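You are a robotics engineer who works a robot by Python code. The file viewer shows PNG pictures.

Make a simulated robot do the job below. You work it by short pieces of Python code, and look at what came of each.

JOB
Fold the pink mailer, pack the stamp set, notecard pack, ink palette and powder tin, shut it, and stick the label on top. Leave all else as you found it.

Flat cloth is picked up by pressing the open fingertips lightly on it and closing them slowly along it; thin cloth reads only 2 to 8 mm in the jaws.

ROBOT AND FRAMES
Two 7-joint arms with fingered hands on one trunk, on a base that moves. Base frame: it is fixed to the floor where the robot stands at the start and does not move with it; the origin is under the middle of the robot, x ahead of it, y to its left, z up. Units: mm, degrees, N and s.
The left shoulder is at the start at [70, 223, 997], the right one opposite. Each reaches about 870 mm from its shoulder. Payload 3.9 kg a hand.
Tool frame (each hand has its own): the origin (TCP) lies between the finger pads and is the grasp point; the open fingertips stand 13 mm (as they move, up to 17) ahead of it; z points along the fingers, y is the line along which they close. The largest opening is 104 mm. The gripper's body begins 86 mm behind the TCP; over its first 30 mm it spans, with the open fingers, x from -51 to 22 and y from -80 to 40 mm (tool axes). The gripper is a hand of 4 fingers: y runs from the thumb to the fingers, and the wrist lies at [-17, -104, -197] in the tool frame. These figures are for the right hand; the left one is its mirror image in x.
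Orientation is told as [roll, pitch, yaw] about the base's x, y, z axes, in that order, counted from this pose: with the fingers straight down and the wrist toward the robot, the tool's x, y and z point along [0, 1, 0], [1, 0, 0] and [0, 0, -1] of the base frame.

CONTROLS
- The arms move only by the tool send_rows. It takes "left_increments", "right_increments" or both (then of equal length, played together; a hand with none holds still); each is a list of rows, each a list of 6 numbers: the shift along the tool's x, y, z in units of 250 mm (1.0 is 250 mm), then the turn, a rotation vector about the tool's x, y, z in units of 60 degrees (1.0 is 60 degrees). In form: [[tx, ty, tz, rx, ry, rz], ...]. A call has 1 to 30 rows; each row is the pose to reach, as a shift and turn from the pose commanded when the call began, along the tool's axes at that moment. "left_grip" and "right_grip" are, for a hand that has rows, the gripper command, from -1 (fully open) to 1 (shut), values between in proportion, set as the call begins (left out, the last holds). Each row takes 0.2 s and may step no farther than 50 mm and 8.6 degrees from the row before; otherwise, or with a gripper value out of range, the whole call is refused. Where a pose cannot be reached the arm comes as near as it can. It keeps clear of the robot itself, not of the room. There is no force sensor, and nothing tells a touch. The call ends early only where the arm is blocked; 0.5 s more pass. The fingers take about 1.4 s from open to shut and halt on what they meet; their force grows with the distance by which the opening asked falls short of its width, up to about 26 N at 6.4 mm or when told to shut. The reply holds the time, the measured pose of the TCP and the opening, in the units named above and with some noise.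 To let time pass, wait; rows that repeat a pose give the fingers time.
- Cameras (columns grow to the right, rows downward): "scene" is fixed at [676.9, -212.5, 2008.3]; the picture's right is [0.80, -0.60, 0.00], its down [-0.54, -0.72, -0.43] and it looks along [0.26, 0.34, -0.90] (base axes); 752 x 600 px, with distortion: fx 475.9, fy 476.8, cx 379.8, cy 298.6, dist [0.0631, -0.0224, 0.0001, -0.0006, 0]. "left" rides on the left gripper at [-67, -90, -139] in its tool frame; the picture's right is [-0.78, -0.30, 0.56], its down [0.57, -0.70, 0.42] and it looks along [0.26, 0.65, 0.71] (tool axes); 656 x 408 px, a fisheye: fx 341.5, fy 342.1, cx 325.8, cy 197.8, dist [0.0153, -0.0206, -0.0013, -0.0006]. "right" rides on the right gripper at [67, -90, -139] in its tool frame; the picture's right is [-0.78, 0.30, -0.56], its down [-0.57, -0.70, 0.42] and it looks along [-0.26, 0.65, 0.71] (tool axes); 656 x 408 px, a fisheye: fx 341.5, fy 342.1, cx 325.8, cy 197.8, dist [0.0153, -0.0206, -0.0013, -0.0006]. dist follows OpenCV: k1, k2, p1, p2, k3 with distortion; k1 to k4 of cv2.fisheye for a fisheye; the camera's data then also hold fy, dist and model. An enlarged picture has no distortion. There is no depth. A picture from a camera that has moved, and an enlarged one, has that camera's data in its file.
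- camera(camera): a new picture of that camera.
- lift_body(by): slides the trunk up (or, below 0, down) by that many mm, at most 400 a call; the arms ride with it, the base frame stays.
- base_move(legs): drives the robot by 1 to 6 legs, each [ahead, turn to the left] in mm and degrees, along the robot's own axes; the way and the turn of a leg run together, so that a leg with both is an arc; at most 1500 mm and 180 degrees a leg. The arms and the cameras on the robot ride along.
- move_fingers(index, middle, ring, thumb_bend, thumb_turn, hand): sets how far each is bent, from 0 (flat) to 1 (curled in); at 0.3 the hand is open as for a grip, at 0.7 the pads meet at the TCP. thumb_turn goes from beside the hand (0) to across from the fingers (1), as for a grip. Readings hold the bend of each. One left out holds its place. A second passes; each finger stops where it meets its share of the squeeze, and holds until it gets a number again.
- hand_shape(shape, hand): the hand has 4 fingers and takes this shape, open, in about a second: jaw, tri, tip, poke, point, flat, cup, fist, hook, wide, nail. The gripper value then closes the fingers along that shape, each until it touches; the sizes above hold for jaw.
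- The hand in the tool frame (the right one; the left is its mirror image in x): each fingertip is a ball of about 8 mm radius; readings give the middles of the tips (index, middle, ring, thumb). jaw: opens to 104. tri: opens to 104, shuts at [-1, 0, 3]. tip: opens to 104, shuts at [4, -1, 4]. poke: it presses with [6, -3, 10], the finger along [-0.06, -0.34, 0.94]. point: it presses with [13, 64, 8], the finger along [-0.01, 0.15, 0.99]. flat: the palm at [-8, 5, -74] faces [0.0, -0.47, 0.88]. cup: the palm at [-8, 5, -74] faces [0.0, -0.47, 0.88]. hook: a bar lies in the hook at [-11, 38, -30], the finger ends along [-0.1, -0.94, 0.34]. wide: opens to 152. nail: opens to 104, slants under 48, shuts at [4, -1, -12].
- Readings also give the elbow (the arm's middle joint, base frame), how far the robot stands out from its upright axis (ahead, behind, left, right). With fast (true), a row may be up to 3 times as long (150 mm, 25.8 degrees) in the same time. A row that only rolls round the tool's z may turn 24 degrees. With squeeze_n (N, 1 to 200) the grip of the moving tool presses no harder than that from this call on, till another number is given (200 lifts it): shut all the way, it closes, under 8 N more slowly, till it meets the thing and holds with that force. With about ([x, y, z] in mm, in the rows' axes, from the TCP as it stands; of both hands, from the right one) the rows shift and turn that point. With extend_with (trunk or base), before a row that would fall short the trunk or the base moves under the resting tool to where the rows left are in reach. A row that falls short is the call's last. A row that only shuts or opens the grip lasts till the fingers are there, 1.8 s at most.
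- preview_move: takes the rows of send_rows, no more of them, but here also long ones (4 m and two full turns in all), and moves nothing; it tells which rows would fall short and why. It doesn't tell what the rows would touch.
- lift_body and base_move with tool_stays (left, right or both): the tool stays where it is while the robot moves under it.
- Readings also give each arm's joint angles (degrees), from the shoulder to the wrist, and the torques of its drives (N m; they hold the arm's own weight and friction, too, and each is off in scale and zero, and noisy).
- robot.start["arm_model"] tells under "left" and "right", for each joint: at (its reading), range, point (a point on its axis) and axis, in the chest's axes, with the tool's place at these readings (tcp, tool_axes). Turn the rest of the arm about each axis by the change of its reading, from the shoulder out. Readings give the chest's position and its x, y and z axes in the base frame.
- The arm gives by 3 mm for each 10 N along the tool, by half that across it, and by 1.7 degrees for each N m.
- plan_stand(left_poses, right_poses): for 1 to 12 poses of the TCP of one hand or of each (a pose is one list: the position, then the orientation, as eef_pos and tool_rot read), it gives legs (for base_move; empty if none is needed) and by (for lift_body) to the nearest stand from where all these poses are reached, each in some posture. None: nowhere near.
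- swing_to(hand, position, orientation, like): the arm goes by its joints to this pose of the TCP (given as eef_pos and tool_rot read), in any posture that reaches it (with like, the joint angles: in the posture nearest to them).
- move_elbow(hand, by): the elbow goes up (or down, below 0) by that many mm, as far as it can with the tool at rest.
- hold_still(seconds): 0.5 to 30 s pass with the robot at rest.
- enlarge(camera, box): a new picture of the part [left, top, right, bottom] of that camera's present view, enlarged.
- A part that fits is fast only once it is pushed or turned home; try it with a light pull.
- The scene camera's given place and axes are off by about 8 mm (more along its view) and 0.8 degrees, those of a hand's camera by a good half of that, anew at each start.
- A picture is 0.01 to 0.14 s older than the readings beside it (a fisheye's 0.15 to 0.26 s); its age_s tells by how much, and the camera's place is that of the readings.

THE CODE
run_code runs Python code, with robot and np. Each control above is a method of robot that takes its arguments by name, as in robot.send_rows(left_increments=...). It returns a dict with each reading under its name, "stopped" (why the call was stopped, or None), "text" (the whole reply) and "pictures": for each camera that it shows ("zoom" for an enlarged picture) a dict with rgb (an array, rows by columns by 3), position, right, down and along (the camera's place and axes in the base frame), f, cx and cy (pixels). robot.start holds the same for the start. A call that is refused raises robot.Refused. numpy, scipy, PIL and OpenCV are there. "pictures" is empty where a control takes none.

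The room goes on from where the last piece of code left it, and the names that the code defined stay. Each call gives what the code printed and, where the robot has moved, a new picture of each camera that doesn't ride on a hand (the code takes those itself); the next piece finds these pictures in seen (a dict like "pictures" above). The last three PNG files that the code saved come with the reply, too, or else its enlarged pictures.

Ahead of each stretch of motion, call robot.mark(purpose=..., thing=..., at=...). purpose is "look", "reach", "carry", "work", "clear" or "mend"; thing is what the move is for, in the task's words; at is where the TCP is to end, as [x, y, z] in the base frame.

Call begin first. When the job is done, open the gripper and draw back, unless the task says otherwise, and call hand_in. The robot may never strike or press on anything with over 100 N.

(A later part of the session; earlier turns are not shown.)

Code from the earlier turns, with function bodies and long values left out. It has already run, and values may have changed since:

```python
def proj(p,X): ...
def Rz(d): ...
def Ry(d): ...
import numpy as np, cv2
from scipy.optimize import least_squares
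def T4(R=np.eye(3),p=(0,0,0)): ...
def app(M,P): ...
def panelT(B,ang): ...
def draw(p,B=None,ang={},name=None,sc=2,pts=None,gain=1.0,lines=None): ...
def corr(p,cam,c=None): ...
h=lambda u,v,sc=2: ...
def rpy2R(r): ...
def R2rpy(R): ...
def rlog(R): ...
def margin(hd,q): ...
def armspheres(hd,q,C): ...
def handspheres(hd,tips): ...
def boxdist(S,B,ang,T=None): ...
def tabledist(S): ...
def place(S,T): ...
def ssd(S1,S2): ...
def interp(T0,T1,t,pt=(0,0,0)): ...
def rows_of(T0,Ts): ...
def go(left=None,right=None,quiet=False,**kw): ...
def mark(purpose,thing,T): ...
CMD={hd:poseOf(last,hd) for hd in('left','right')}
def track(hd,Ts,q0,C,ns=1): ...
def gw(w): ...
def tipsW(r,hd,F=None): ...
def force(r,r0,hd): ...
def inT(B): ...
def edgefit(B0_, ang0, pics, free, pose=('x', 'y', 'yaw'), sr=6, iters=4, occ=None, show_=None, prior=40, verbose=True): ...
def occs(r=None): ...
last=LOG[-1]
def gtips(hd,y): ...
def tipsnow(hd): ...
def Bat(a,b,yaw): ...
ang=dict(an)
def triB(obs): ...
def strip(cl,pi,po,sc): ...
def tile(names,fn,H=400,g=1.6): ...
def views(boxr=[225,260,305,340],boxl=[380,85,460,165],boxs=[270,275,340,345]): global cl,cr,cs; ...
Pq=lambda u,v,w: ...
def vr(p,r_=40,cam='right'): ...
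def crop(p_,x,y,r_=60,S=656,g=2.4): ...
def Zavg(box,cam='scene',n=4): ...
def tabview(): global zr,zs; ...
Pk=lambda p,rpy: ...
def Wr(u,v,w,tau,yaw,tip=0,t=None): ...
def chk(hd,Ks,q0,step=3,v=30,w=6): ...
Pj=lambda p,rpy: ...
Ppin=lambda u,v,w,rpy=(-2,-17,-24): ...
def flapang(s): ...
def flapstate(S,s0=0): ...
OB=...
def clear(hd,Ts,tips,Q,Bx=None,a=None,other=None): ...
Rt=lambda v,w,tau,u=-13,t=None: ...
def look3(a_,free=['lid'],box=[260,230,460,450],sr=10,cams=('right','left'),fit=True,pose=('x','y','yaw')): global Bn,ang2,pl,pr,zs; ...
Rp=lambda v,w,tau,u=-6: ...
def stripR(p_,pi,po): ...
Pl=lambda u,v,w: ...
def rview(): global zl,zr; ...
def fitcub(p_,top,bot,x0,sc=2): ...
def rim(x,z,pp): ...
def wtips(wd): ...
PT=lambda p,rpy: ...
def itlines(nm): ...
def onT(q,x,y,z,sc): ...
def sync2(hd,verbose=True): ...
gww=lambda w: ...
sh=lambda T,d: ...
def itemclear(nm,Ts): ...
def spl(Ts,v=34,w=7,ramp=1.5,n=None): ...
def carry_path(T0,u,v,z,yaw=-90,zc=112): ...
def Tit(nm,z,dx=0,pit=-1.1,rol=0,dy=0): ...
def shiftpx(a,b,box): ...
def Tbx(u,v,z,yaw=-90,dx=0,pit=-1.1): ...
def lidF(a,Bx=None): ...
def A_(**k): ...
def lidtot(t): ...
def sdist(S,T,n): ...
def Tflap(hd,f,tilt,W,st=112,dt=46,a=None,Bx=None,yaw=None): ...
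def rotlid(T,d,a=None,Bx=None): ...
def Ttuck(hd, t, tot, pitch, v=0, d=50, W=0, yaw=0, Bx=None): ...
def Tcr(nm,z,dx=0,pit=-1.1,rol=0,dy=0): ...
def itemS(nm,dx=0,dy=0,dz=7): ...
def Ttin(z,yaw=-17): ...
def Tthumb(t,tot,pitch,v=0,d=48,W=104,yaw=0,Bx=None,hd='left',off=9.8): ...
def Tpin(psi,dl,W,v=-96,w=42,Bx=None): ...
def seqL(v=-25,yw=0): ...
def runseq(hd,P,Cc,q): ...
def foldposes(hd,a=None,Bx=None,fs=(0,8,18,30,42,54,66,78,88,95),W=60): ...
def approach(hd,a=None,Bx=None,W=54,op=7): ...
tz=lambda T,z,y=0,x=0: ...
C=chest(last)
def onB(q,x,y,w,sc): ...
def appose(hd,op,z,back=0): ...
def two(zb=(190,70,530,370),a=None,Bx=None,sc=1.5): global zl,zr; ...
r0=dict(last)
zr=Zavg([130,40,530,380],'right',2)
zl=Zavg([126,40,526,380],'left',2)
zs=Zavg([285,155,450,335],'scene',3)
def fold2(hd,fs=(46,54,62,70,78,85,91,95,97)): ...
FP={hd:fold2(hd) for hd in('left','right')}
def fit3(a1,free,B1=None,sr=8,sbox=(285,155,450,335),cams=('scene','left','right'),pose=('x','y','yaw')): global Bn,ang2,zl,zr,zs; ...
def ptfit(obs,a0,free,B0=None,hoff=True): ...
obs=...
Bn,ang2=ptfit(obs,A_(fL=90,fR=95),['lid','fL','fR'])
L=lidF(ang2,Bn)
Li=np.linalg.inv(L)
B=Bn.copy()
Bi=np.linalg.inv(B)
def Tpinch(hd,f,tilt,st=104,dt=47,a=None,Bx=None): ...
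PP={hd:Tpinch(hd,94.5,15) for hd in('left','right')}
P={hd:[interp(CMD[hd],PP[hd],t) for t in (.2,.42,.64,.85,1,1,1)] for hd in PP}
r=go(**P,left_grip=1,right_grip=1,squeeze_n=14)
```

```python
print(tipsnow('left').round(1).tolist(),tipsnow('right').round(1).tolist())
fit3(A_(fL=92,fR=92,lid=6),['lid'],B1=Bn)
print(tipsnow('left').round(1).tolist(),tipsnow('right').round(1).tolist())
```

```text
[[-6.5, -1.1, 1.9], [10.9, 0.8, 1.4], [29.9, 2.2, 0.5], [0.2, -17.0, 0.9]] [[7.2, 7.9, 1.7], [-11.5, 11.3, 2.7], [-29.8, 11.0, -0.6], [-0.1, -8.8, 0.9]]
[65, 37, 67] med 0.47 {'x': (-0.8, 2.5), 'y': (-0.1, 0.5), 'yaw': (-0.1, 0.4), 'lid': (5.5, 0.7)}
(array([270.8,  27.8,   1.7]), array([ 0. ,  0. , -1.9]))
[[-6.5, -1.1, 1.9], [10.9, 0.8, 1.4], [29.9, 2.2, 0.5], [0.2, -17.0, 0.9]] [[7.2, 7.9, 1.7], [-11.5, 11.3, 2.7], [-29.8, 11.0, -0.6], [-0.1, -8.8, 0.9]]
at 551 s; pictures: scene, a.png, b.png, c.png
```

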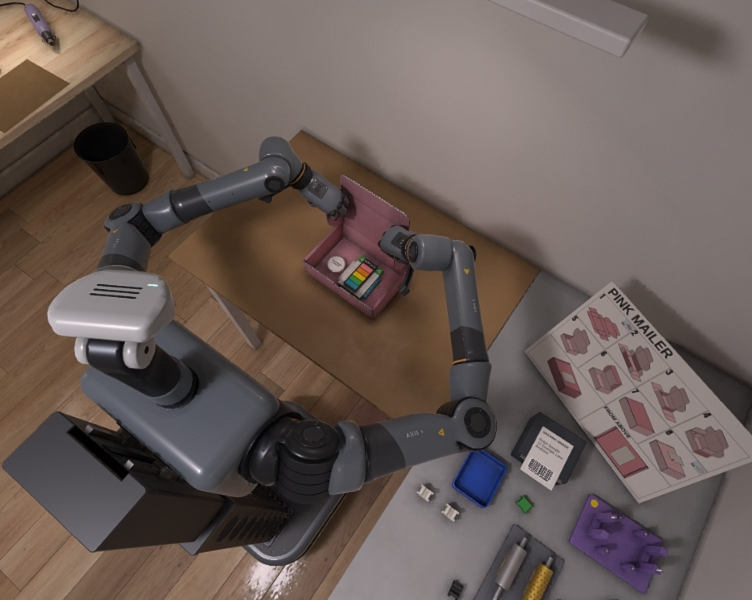

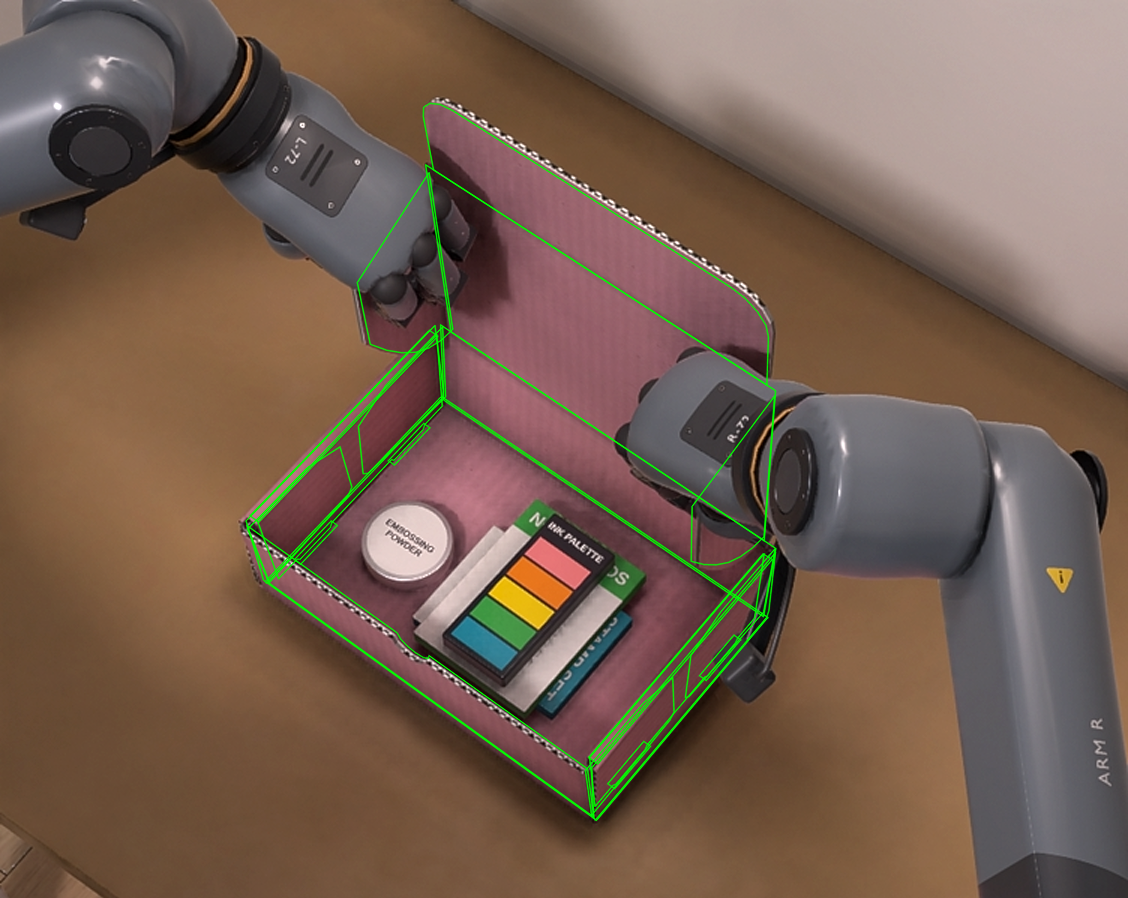

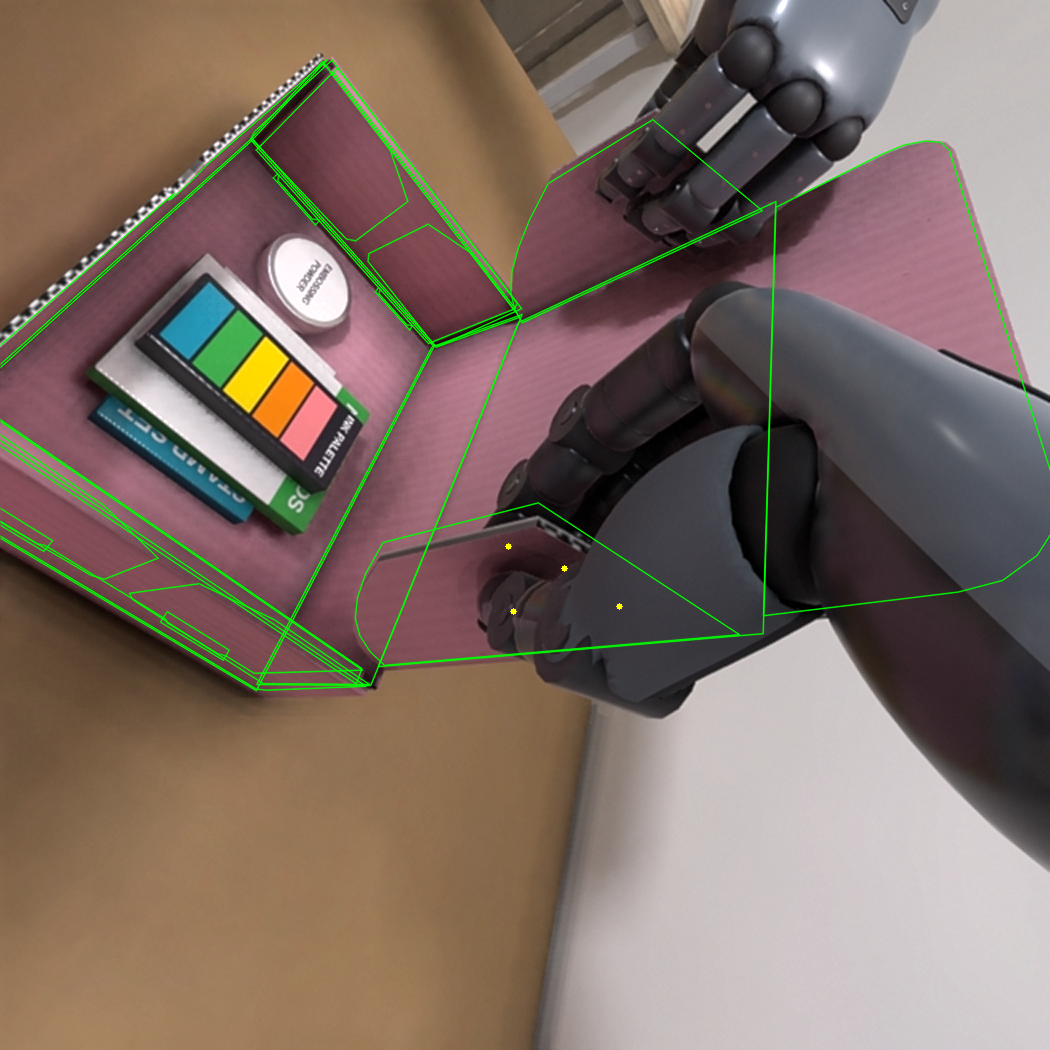

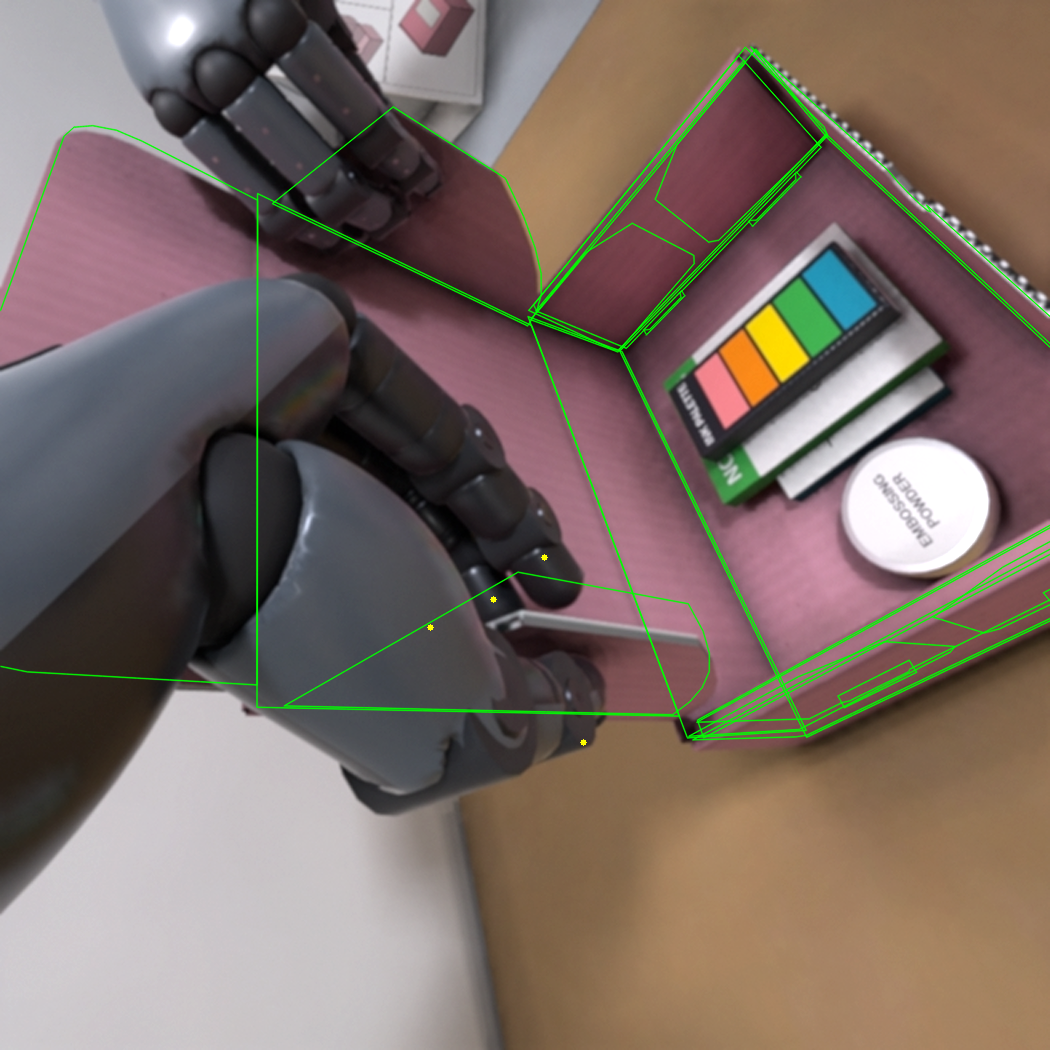

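```python
obs=[(zr,'right',1.6,[('fR',(276,-172.7),(538,519)),('fR',(218.5,-172.7),(377,559)),('B',(151,-117.5),(375,686)),('fL',(276,172.7),(652,118)),('fL',(218.5,172.7),(547,180)),('F',(-151,117.5),(323,55))]),
(zl,'left',1.6,[('fL',(276,172.7),(524,615)),('fL',(218.5,172.7),(700,638)),('lid',(304.7,109.7),(247,708)),('B',(151,117.5),(685,738)),('fR',(276,-172.7),(393,108)),('fR',(218.5,-172.7),(500,174)),('F',(-151,-117.5),(752,47))]),
(zs,'scene',1.5,[('F',(-151,117.5),(243,523)),('F',(-151,-117.5),(592,768)),('fL',(276,172.7),(356,290)),('fL',(218.5,172.7),(366,344)),('fR',(276,-172.7),(697,507)),('fR',(218.5,-172.7),(698,561))])]
Bn,ang2=ptfit(obs,A_(fL=90,fR=92),['lid','fL','fR','F'])
L=lidF(ang2,Bn);Li=np.linalg.inv(L)
TN={hd:tipsnow(hd) for hd in('left','right')}
for hd in TN: print(hd,app(Li@CMD[hd],TN[hd]).round(1).tolist(),R2rpy(Li[:3,:3]@CMD[hd][:3,:3]).round(1))
```

```text
(array([275.3,  28.2,   1.7]), array([ 0. ,  0. , -1.7])) {'lid': 6.2, 'fL': 86.2, 'fR': 88.8, 'F': 84.8} res [-0.6, 0.2, 1.3, -0.6, 0.9, -0.0, -0.0, -1.9, 1.5, -1.0, 0.2, 0.9, 0.1, -1.8, -1.5, -1.8, 1.8, 0.5, -1.7, 0.4, -0.4, -1.6, 1.0, 0.8, -0.2, -1.7, 1.0, 0.4, -1.0, -0.4, -1.9, -4.7, -0.8, -3.0, 1.2, -0.2, 0.8, -0.2]
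left [[-53.2, 98.6, 101.8], [-36.5, 98.3, 107.2], [-18.5, 98.6, 113.6], [-48.6, 115.0, 104.7]] [ 16.5  -0.1 -84.5]
right [[-49.6, -104.5, 101.7], [-31.1, -102.2, 106.0], [-14.6, -103.6, 114.4], [-43.8, -121.6, 104.5]] [-16.5  -0.2  86.5]
at 551 s; pictures: scene
```

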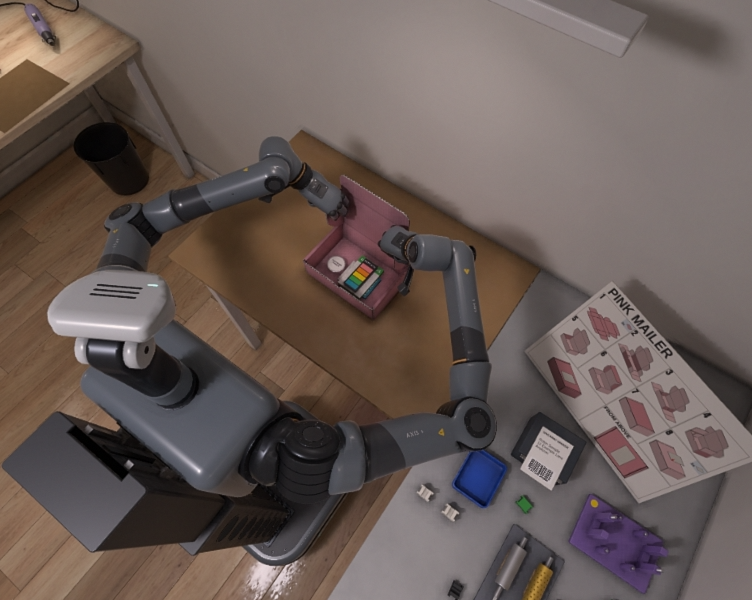

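```python
B=Bn.copy();Bi=np.linalg.inv(B);ang.update(lid=6.2,F=85.5,fL=94,fR=93)
dv=lambda T,d:T4(np.eye(3),B[:3,:3]@np.array(d,float))@T
H0={'left':dv(CMD['left'],[0,-1,0]),'right':dv(CMD['right'],[0,5.5,0])};L0=lidF(ang);th0=ang['B']+ang['lid']
def carry(hd,th): return L0@T4(Ry(-(th-th0)),[0,0,0])@np.linalg.inv(L0)@H0[hd]
for hd in H0:
    Ts=[carry(hd,t) for t in np.linspace(th0,142,11)];Q,E=track(hd,Ts,last[hd+'_joint angles'],C);print(hd,E.max(),[round(margin(hd,q)) for q in Q],Q[-1].round())
P={hd:[interp(CMD[hd],carry(hd,th0+2),.8)]+[carry(hd,t) for t in (98,103,108,112)] for hd in H0}
mark('work','pink mailer lid',carry('left',140))
r=go(**P)
print(force(r,r0,'left').round(1),force(r,r0,'right').round(1))
fit3(A_(lid=lidtot(112)),['lid'])
```

```text
left 9.367008665647827e-05 [36, 30, 25, 21, 18, 16, 15, 15, 15, 17, 19] [ -9.  48. -29. 125.  25. -13. -63.]
right 0.007788130670938262 [46, 44, 42, 39, 36, 32, 28, 20, 10, 3, 2] [   8.   45.  -33.  119. -162.   23.  130.]
t 552.7 stopped None chest [495.5, 104.9, 1207.2]
left table [278.8 125.6 153.6] [ 38.3  -2.1 -86.7] err(table) [0.5 0.4 0.3] rot [-0.  -0.1  0.1] w 0.2
   q [17.3, 60.0, -26.9, 125.8, 61.3, -47.1, -49.4] tau [10.36, 5.85, 7.32, 5.49, -0.65, 1.04, 0.05] 
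   tips [[-5.4, -3.3, 1.9], [11.3, -1.4, 3.2], [29.3, 0.1, 0.1], [0.4, -17.4, 2.5]] [0.72, 0.72, 0.72, 0.62, 1.0]
right table [274.1 -77.8 155.8] [-38.4  -1.6  85. ] err(table) [-1.7  1.5  1.2] rot [-0.1  0.   0.2] w 6.8
   q [42.4, 58.1, -46.0, 108.6, -115.8, 41.5, 136.2] tau [16.49, 6.44, 11.66, 2.19, 1.21, -0.56, -0.01] 
   tips [[7.2, 7.5, 3.9], [-10.8, 7.9, 2.9], [-30.5, 8.7, -0.6], [0.0, -7.4, 0.6]] [0.71, 0.7, 0.7, 0.68, 1.0]
[-4.   4.7  1.7] [-3.  -3.9  2.6]
[1, 77, 132] med 0.35 {'x': (-4.1, 0.2), 'y': (-3.1, 1.1), 'yaw': (0.6, 0.2), 'lid': (25.4, 0.5)}
(array([271. ,  25.2,   1.7]), array([ 0. ,  0. , -1.1]))
at 553 s; pictures: scene, a.png, b.png, c.png
```

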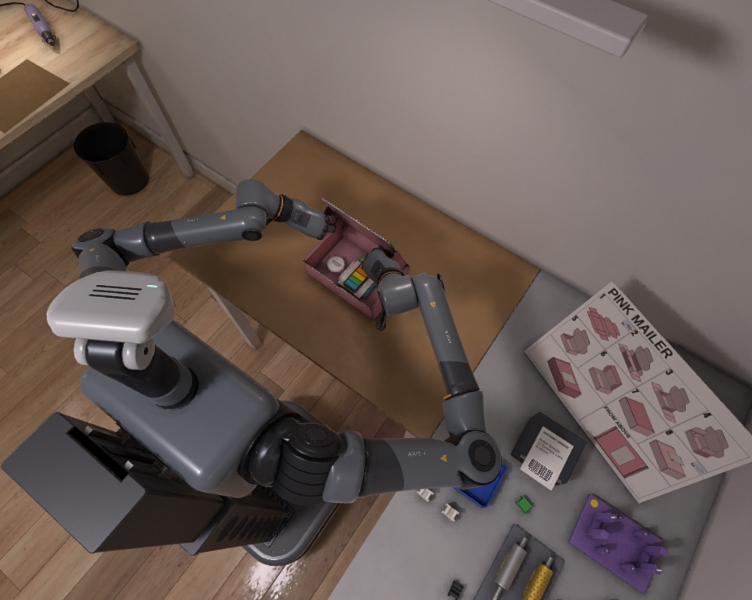

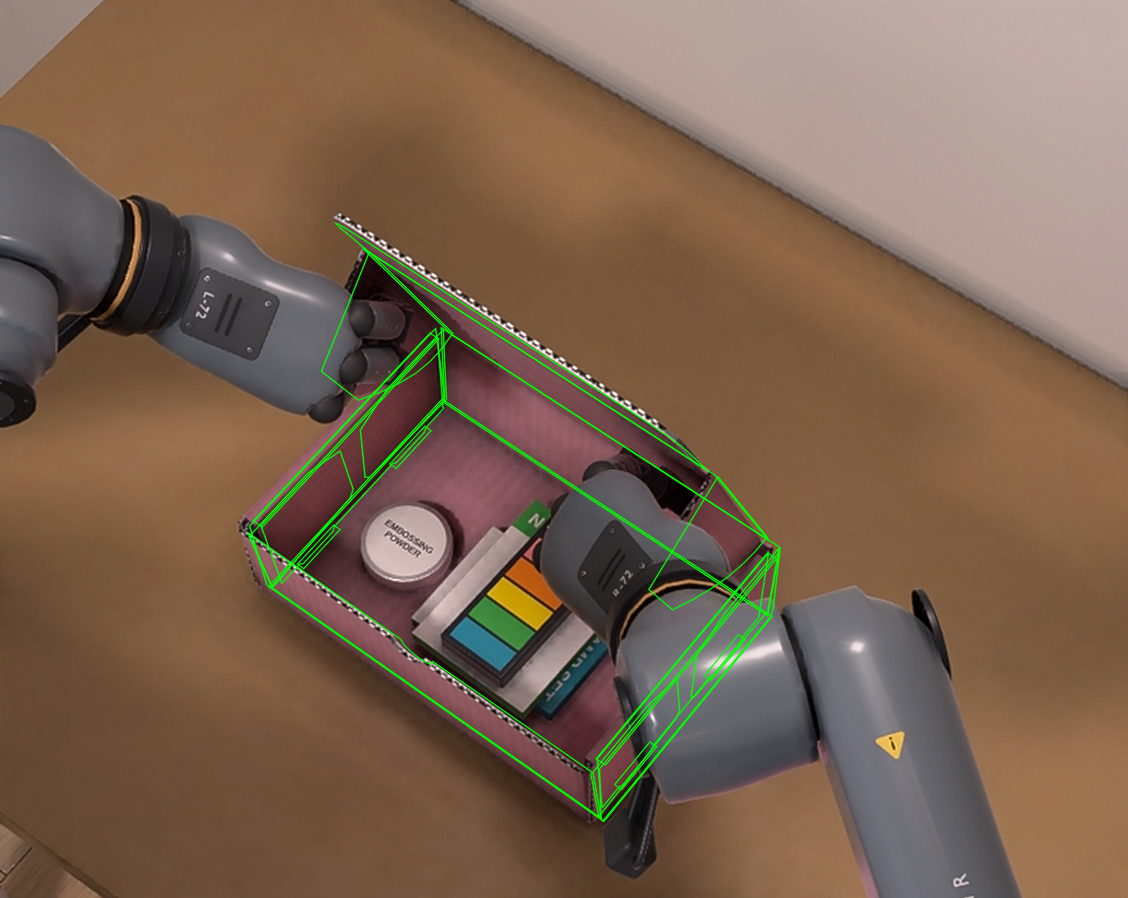

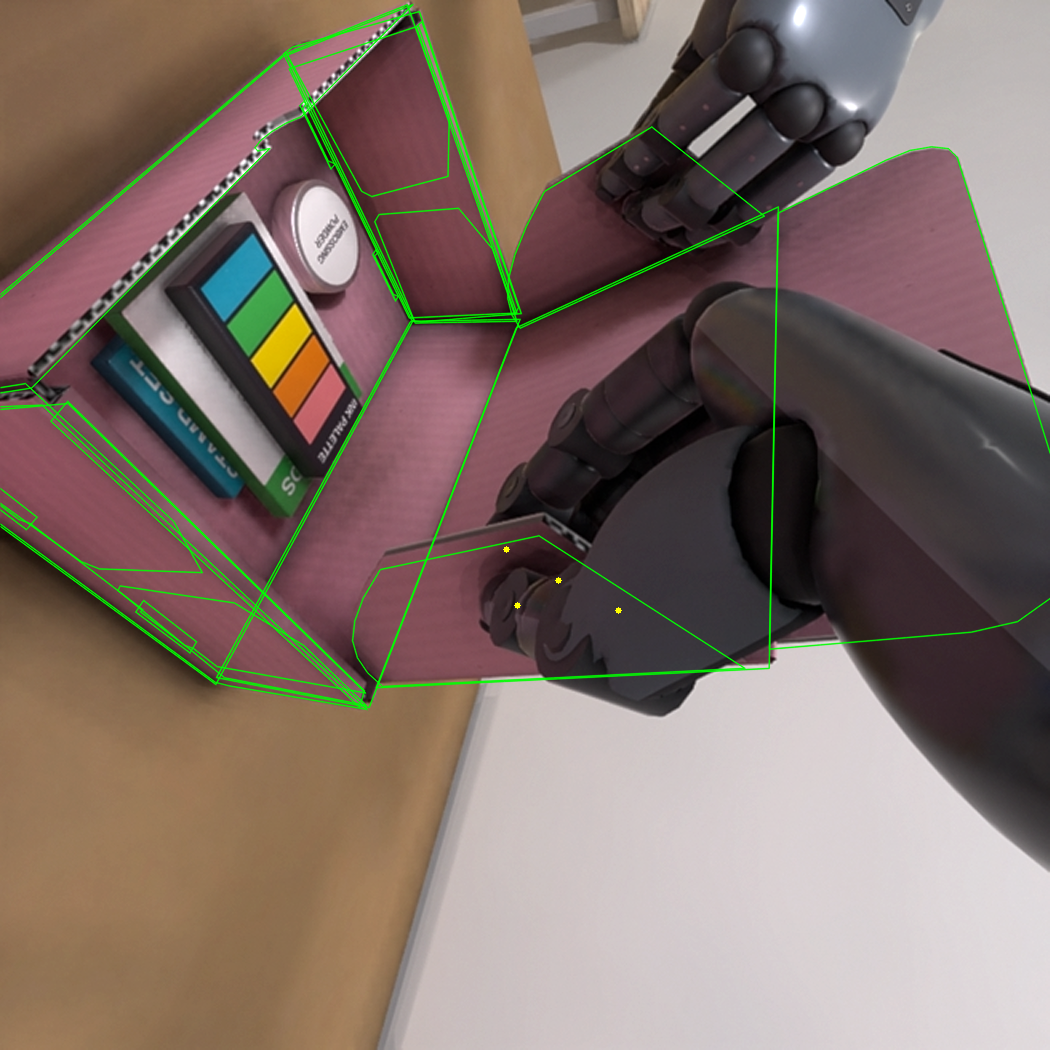

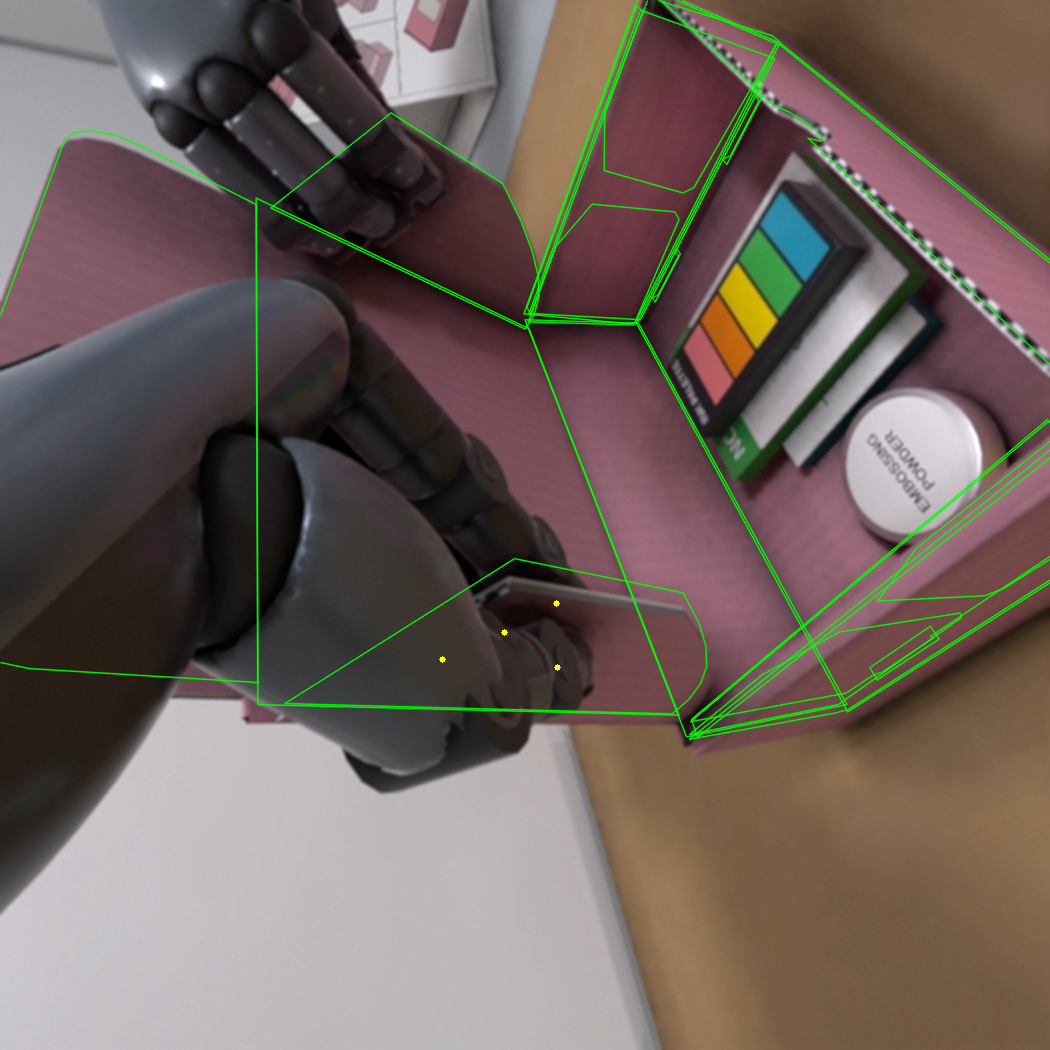

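```python
ang['lid']=lidtot(112)
P={hd:[carry(hd,t) for t in (115,120,125,130,135,138)] for hd in H0}
for hd in P:
    Q,E=track(hd,P[hd],last[hd+'_joint angles'],C);print(hd,E.max(),[round(margin(hd,q)) for q in Q],Q[-1].round())
    S=np.vstack([place(handspheres(hd,np.array(last[hd+'_fingertips'])),P[hd][-1]),armspheres(hd,Q[-1],C)[3:]]);D=boxdist(S,B,A_(lid=lidtot(138)));print(sorted((round(D[n].min(),1),n,int(D[n].argmin())) for n in D)[:5],round(tabledist(S).min()),round(ssd(S,OB)))
pv=robot.preview_move(left_increments=rows_of(CMD['left'],P['left']),right_increments=rows_of(CMD['right'],P['right']));print(pv['text'][:600])
```

```text
left 9.118912846720391e-05 [17, 15, 15, 15, 16, 17] [ -7.  50. -28. 127.  28. -19. -60.]
[(np.float64(-2.6), 'fL', 0), (np.float64(9.9), 'lid', 23), (np.float64(12.9), 'T', 21), (np.float64(23.2), 'iL', 0), (np.float64(23.2), 'rL', 0)] 78 574
right 0.006853720339932483 [34, 30, 24, 14, 5, 3] [  15.   50.  -37.  120. -161.   28.  140.]
[(np.float64(-1.5), 'fR', 3), (np.float64(5.2), 'lid', 2), (np.float64(9.2), 'T', 21), (np.float64(24.3), 'iR', 0), (np.float64(24.3), 'rR', 0)] 83 133
every row is in reach
left fingertips at the last pose, as now bent (base frame): [[963.0, 417.0, 902.0], [972.0, 418.0, 917.0], [976.0, 420.0, 935.0], [961.0, 431.0, 907.0]]
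right fingertips at the last pose, as now bent (base frame): [[1020.0, 225.0, 904.0], [1027.0, 227.0, 920.0], [1031.0, 228.0, 939.0], [1024.0, 211.0, 911.0]]
at 553 s; pictures: scene
```

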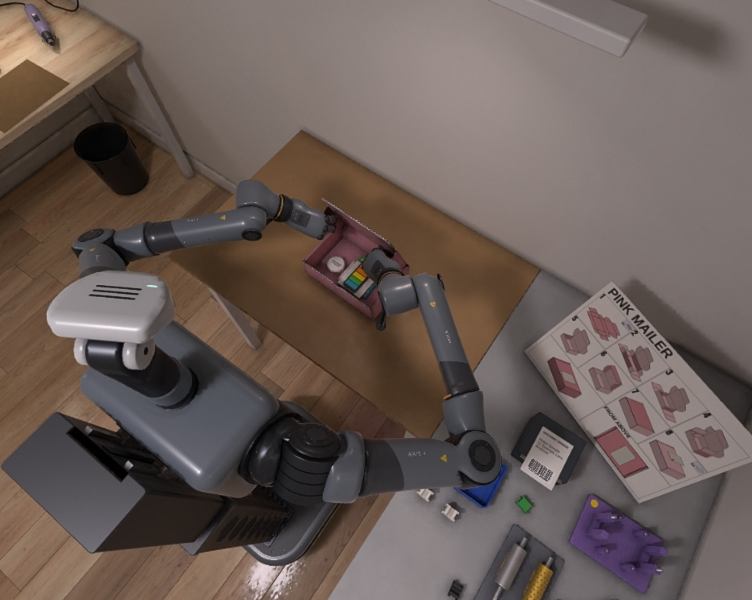

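```python
r=go(**P)
print(force(r,r0,'left').round(1),force(r,r0,'right').round(1))
ang['lid']=lidtot(138)
look3(ang,box=[285,185,440,335],fit=False)
```

```text
t 554.4 stopped None chest [494.6, 103.7, 1206.5]
left table [250.8 124.4 109.1] [ 64.2  -4.4 -88.2] err(table) [-0.8 -1.5  0.4] rot [-0.3 -0.2 -0.1] w 0.2
   q [-7.0, 50.0, -28.1, 127.2, 28.7, -18.7, -60.3] tau [6.22, 5.15, 5.79, 8.18, -0.74, 1.0, 0.13] 
   tips [[-6.9, -1.8, 2.3], [11.3, -1.4, 3.2], [29.6, -1.0, 0.5], [0.0, -15.6, 1.9]] [0.72, 0.72, 0.72, 0.62, 1.0]
right table [246.  -78.7 113.2] [-64.1  -2.8  86.3] err(table) [-2.2 -0.3  1.8] rot [-0.2  0.3  0. ] w 6.5
   q [13.6, 49.0, -35.0, 120.0, -158.3, 27.6, 135.9] tau [11.32, 3.66, 9.23, 4.65, 0.83, -0.58, -0.01] 
   tips [[7.2, 7.5, 3.9], [-11.3, 8.4, 2.0], [-30.5, 8.7, -0.6], [0.0, -7.4, 0.6]] [0.71, 0.7, 0.7, 0.68, 1.0]
[ 25.9  -4.3 -11.1] [ 3.  -2.8  0.1]
at 554 s; pictures: scene, a.png, b.png, c.png
```

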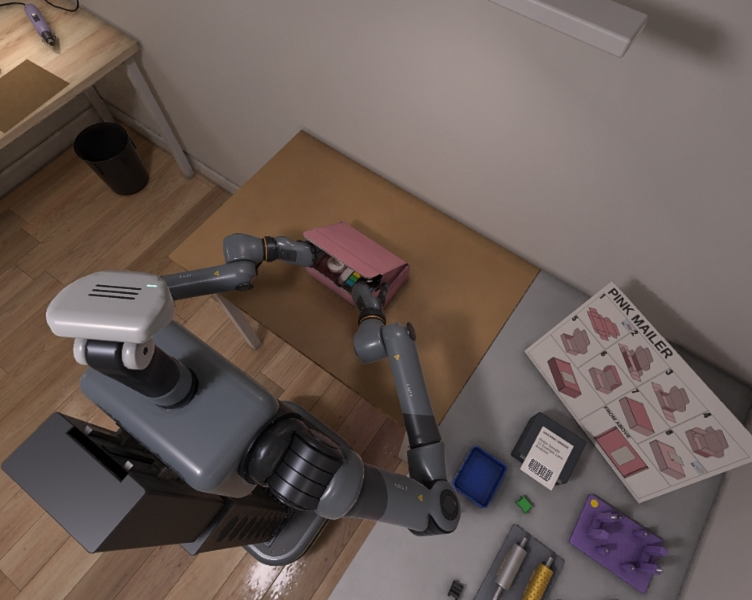

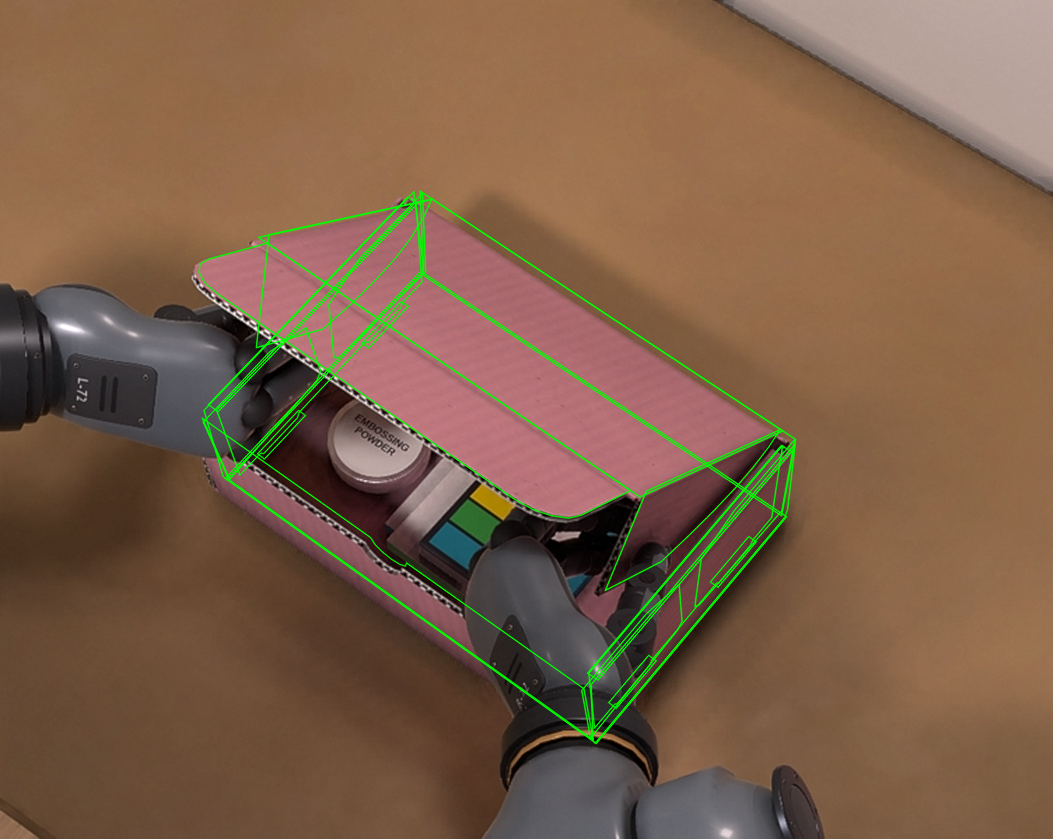

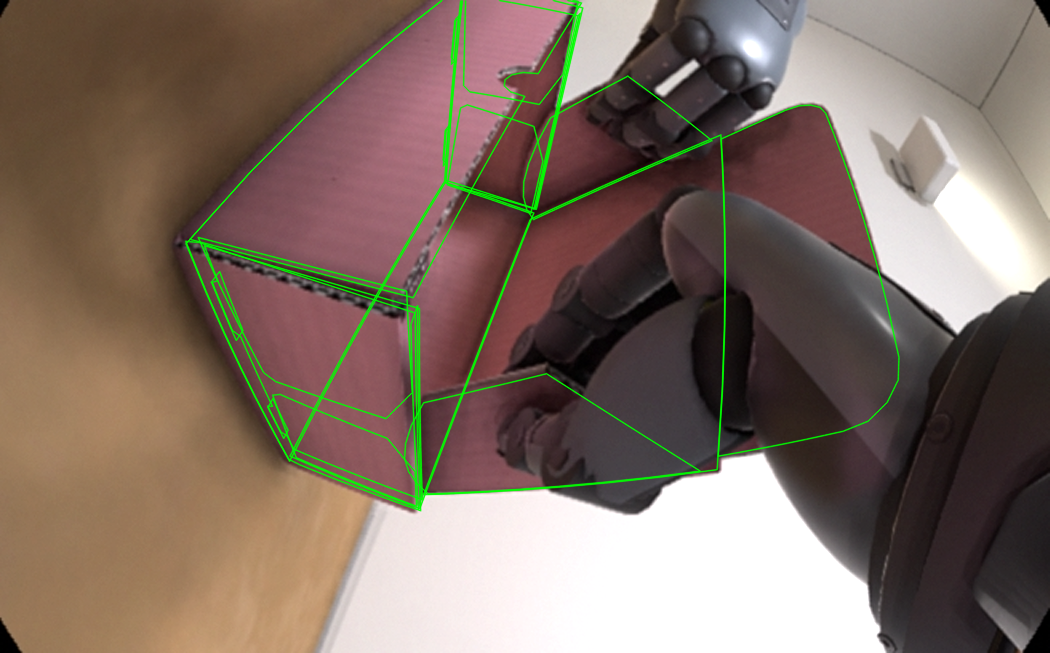

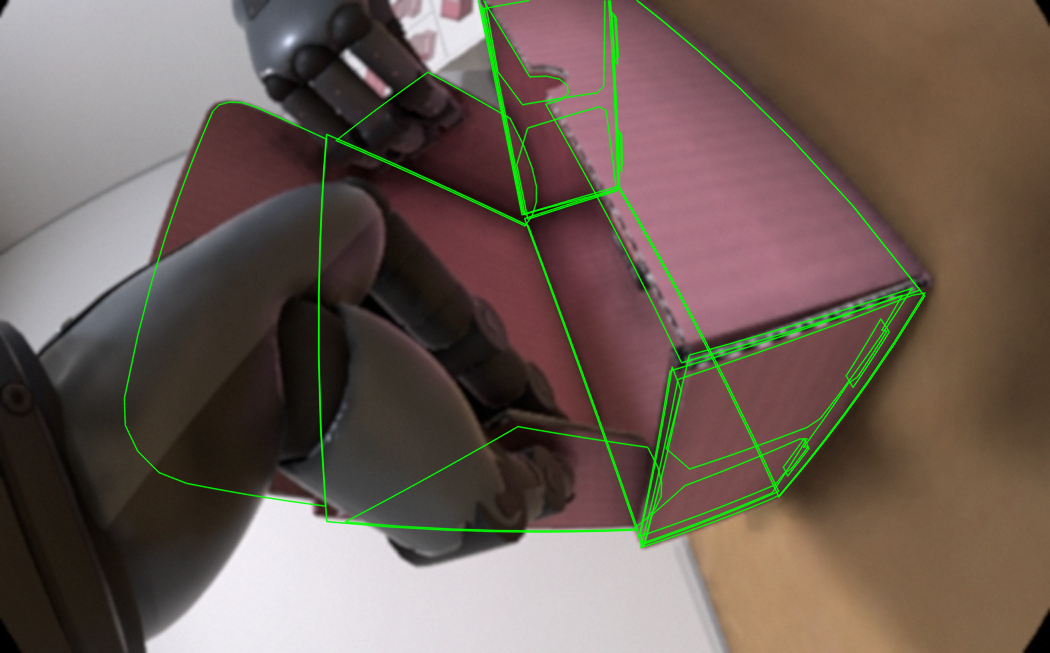

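```python
mark('clear','pink mailer lid flaps',CMD['left'])
P={hd:[dv(CMD[hd],[0,s*1.5,0]),dv(CMD[hd],[0,s*3,0])] for hd,s in(('left',1),('right',-.3))}
r=go(**P,left_grip=gw(32),right_grip=gw(28),squeeze_n=200)
fit3(ang,['lid'],sbox=(285,185,440,335),B1=B@T4(np.eye(3),[-3,0,0]))
```

```text
t 555.2 stopped None chest [494.9, 104.2, 1206.4]
left table [251.4 128.8 110.6] [ 64.1  -4.2 -88.1] err(table) [-0.3 -0.1  1.9] rot [-0.1 -0.2  0. ] w 3.5
   q [-7.1, 50.9, -27.8, 127.2, 29.3, -18.3, -60.2] tau [7.41, 4.96, 5.43, 7.53, -0.61, 1.14, 0.14] 
   tips [[-6.0, -3.5, 1.7], [10.7, 1.3, 3.0], [29.1, 3.0, 0.5], [0.2, -21.3, 3.5]] [0.72, 0.72, 0.71, 0.6, 1.0]
right table [246.9 -81.3 110.3] [-64.   -2.7  86.3] err(table) [-1.3 -2.  -1.1] rot [-0.1  0.4 -0. ] w 11.7
   q [12.5, 48.0, -33.9, 119.6, -156.6, 27.6, 132.9] tau [12.28, 3.97, 8.48, 4.27, 0.86, -0.76, 0.03] 
   tips [[8.5, 9.4, 3.2], [-11.1, 10.5, 2.8], [-31.4, 13.7, -0.9], [-1.9, -11.9, 2.1]] [0.7, 0.69, 0.67, 0.65, 1.0]
[0, 0, 10] med 0.21 {'x': (6.8, 7.2), 'y': (0.1, 40.0), 'yaw': (2.9, 5.8), 'lid': (52.0, 40.0)}
(array([279.1,  28.1,   1.7]), array([0. , 0. , 1.2]))
at 556 s; pictures: scene, a.png, b.png, c.png
```

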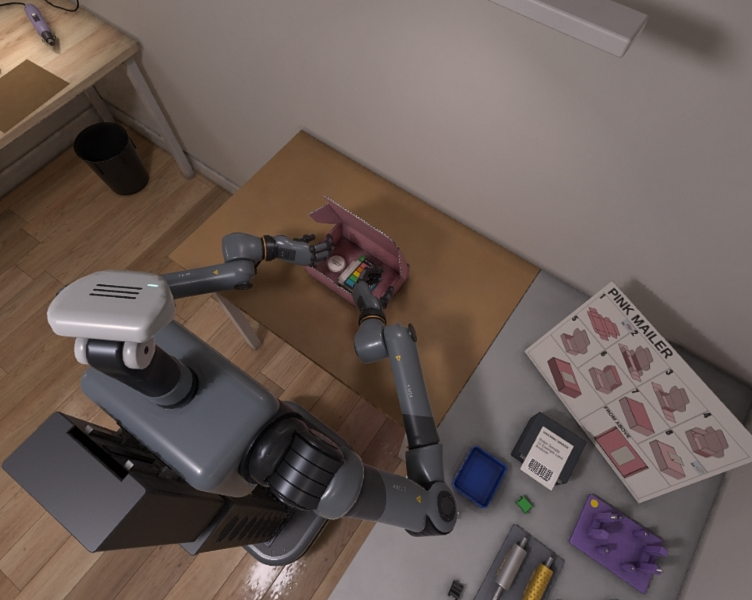

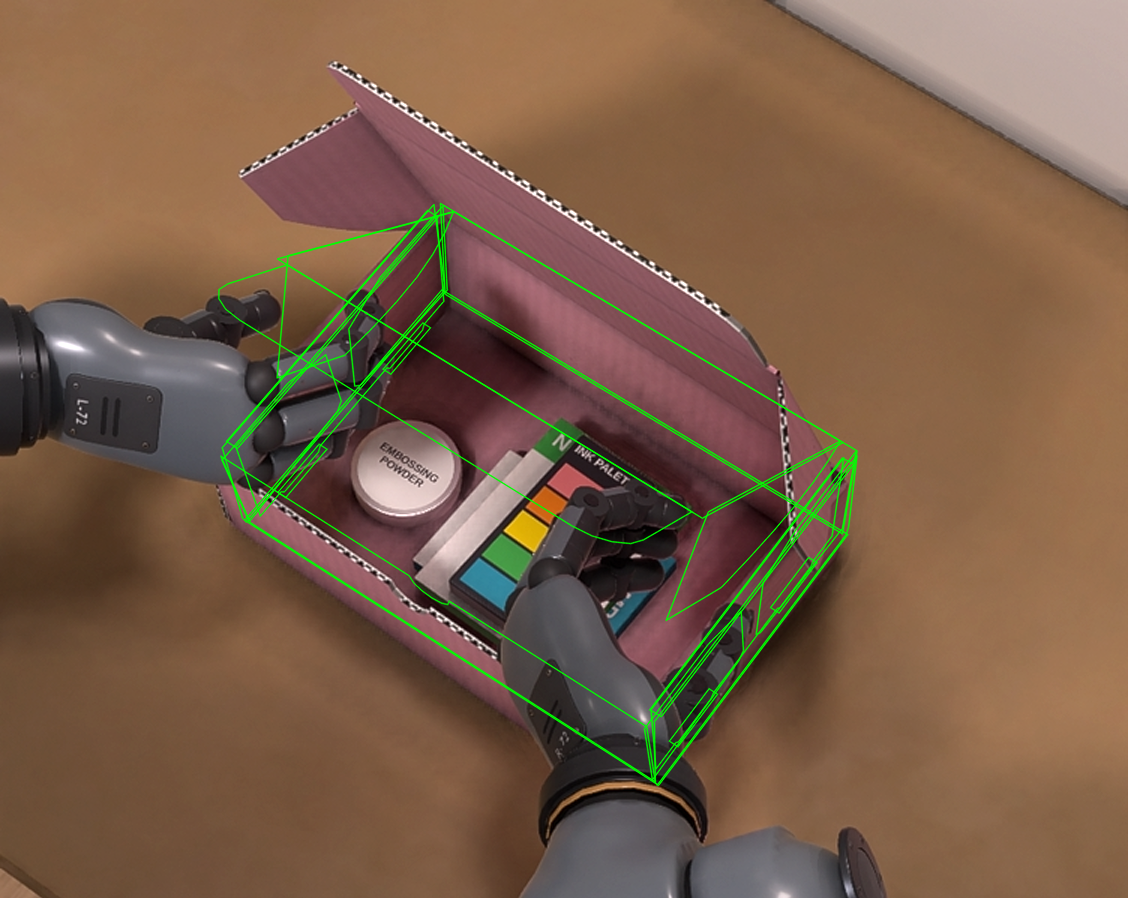

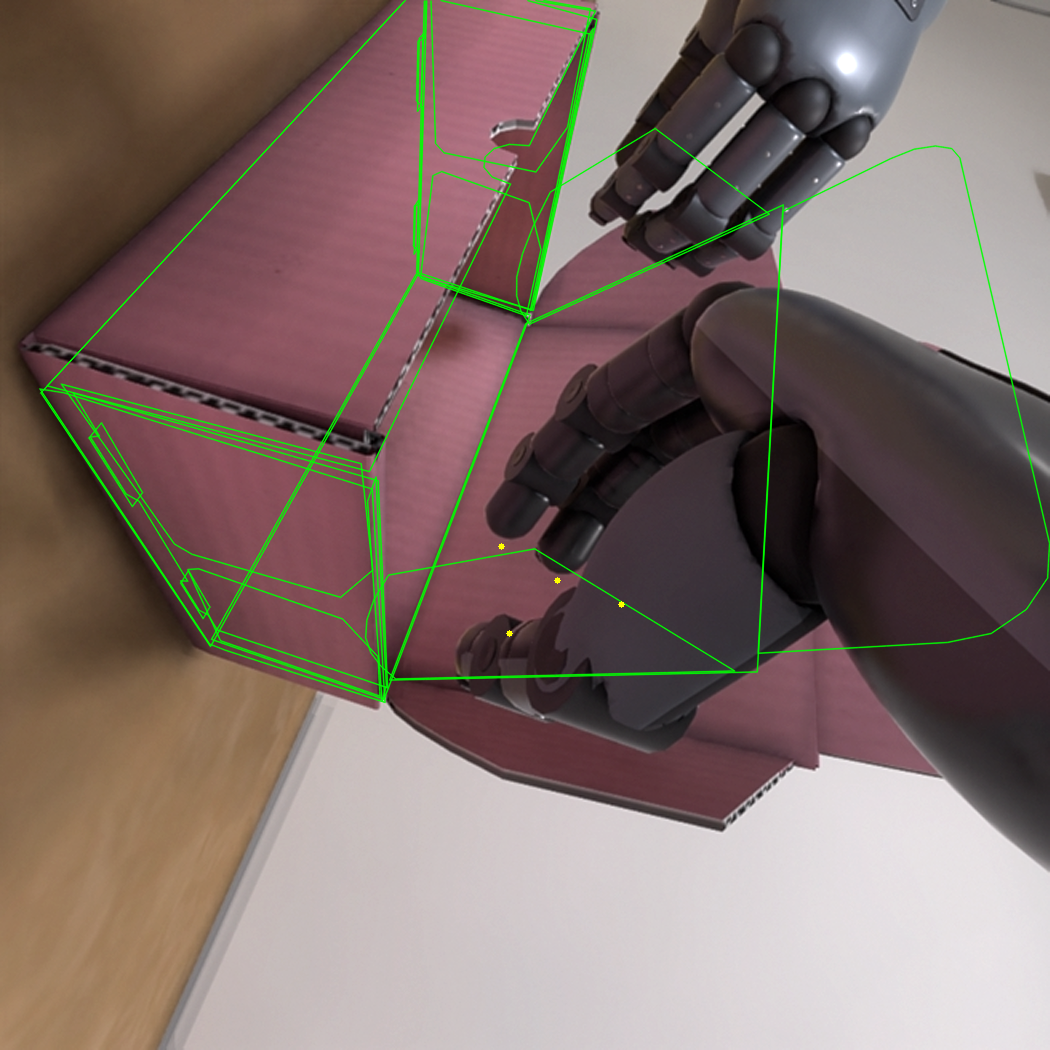

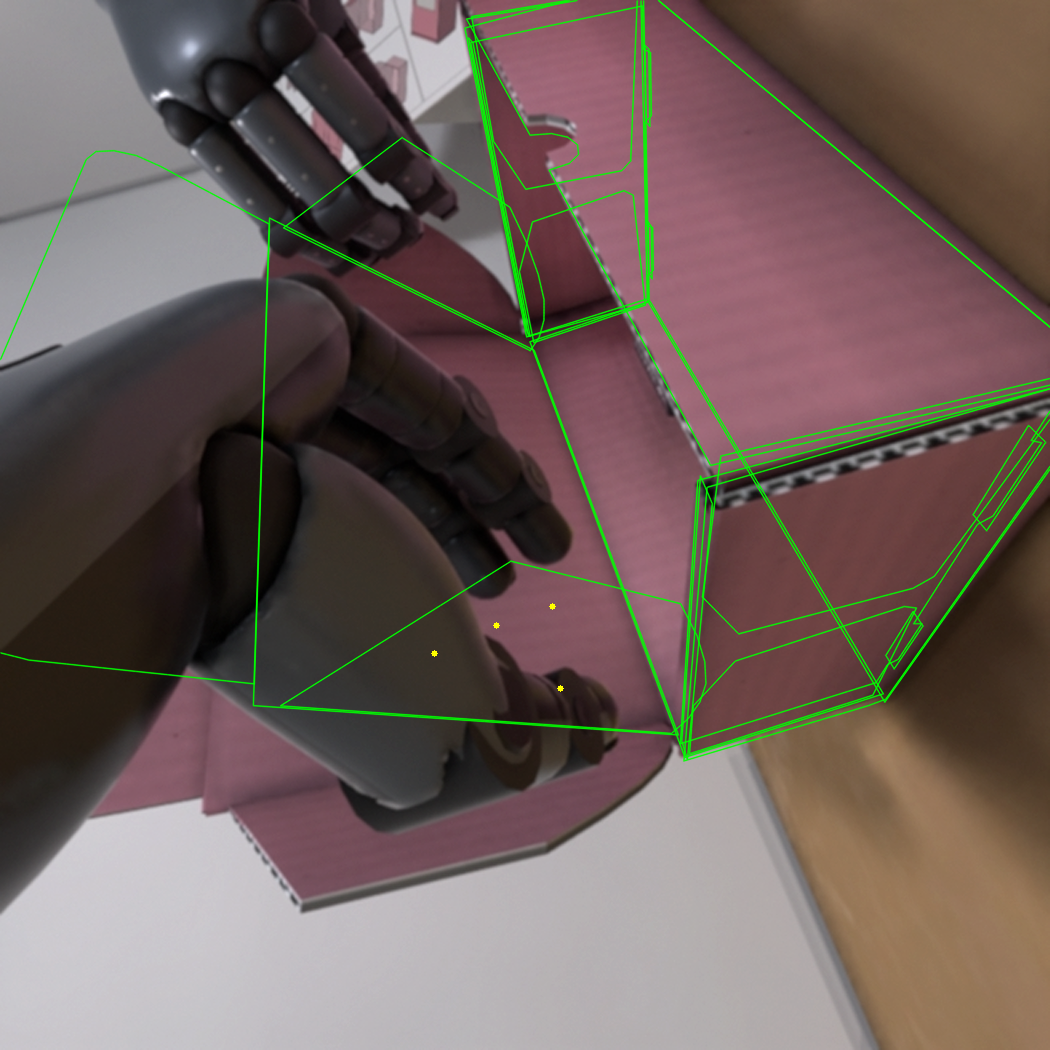

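```python
obs=[(zr,'right',1.6,[('fR',(276,-172.7),(724,828)),('fR',(218.5,-172.7),(502,776)),('lid',(304.7,-109.7),(818,768)),('F',(-151,-117.5),(372,440)),('F',(-78.5,-117.5),(25,343))]),
(zl,'left',1.6,[('fL',(276,172.7),(302,908)),('fL',(218.5,172.7),(548,850)),('lid',(304.7,109.7),(204,813)),('F',(-151,117.5),(712,500))]),
(zs,'scene',1.5,[('fL',(276,172.7),(241,174)),('fL',(218.5,172.7),(285,219)),('lid',(304.7,109.7),(355,104)),('lid',(304.7,-109.7),(775,371)),('fR',(276,-172.7),(793,540)),('F',(-140,0),(402,604))])]
Bn,ang2=ptfit(obs,A_(fL=50,fR=50,lid=21,T=2),['lid','fL','fR','F'])
zs=Zavg([285,175,440,335],'scene',3)
B2,a2=edgefit(Bn,ang2,[(zs,'scene')],['lid','T'],pose=(),sr=5,iters=4,occ=occs())
draw(corr(zs,'scene'),Bn,ang2,name='a.png',sc=1.5,gain=1.4)
draw(corr(zr,'right'),Bn,ang2,name='b.png',sc=1.3,gain=1.5);draw(corr(zl,'left'),Bn,ang2,name='c.png',sc=1.3,gain=1.5)
print(tipsnow('left').round(1).tolist(),tipsnow('right').round(1).tolist())
```

```text
(array([270.5,  28.1,   1.7]), array([ 0. ,  0. , -0.9])) {'lid': 22.5, 'fL': 52.8, 'fR': 53.5, 'F': 92.2} res [-0.2, 0.1, -0.3, -0.4, -1.8, -1.9, -0.2, 0.1, -0.2, -4.5, -0.6, 0.5, 0.8, -0.4, 1.2, -1.1, 1.1, -2.5, 0.2, 0.4, -0.1, 0.0, 0.4, -0.8, 1.1, -0.0, 0.5, 0.0, 4.8, -1.5]
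[14] med 0.28 {'lid': (23.2, 11.6), 'T': (2.2, 38.3)}
[[-8.5, 23.0, 4.0], [11.2, 22.8, 3.3], [30.7, 21.7, -0.4], [-0.4, -29.7, 2.7]] [[8.4, 21.0, 4.1], [-11.3, 21.0, 3.5], [-30.6, 20.7, -0.3], [-0.1, -23.5, 3.2]]
at 556 s; pictures: scene, a.png, b.png, c.png
```

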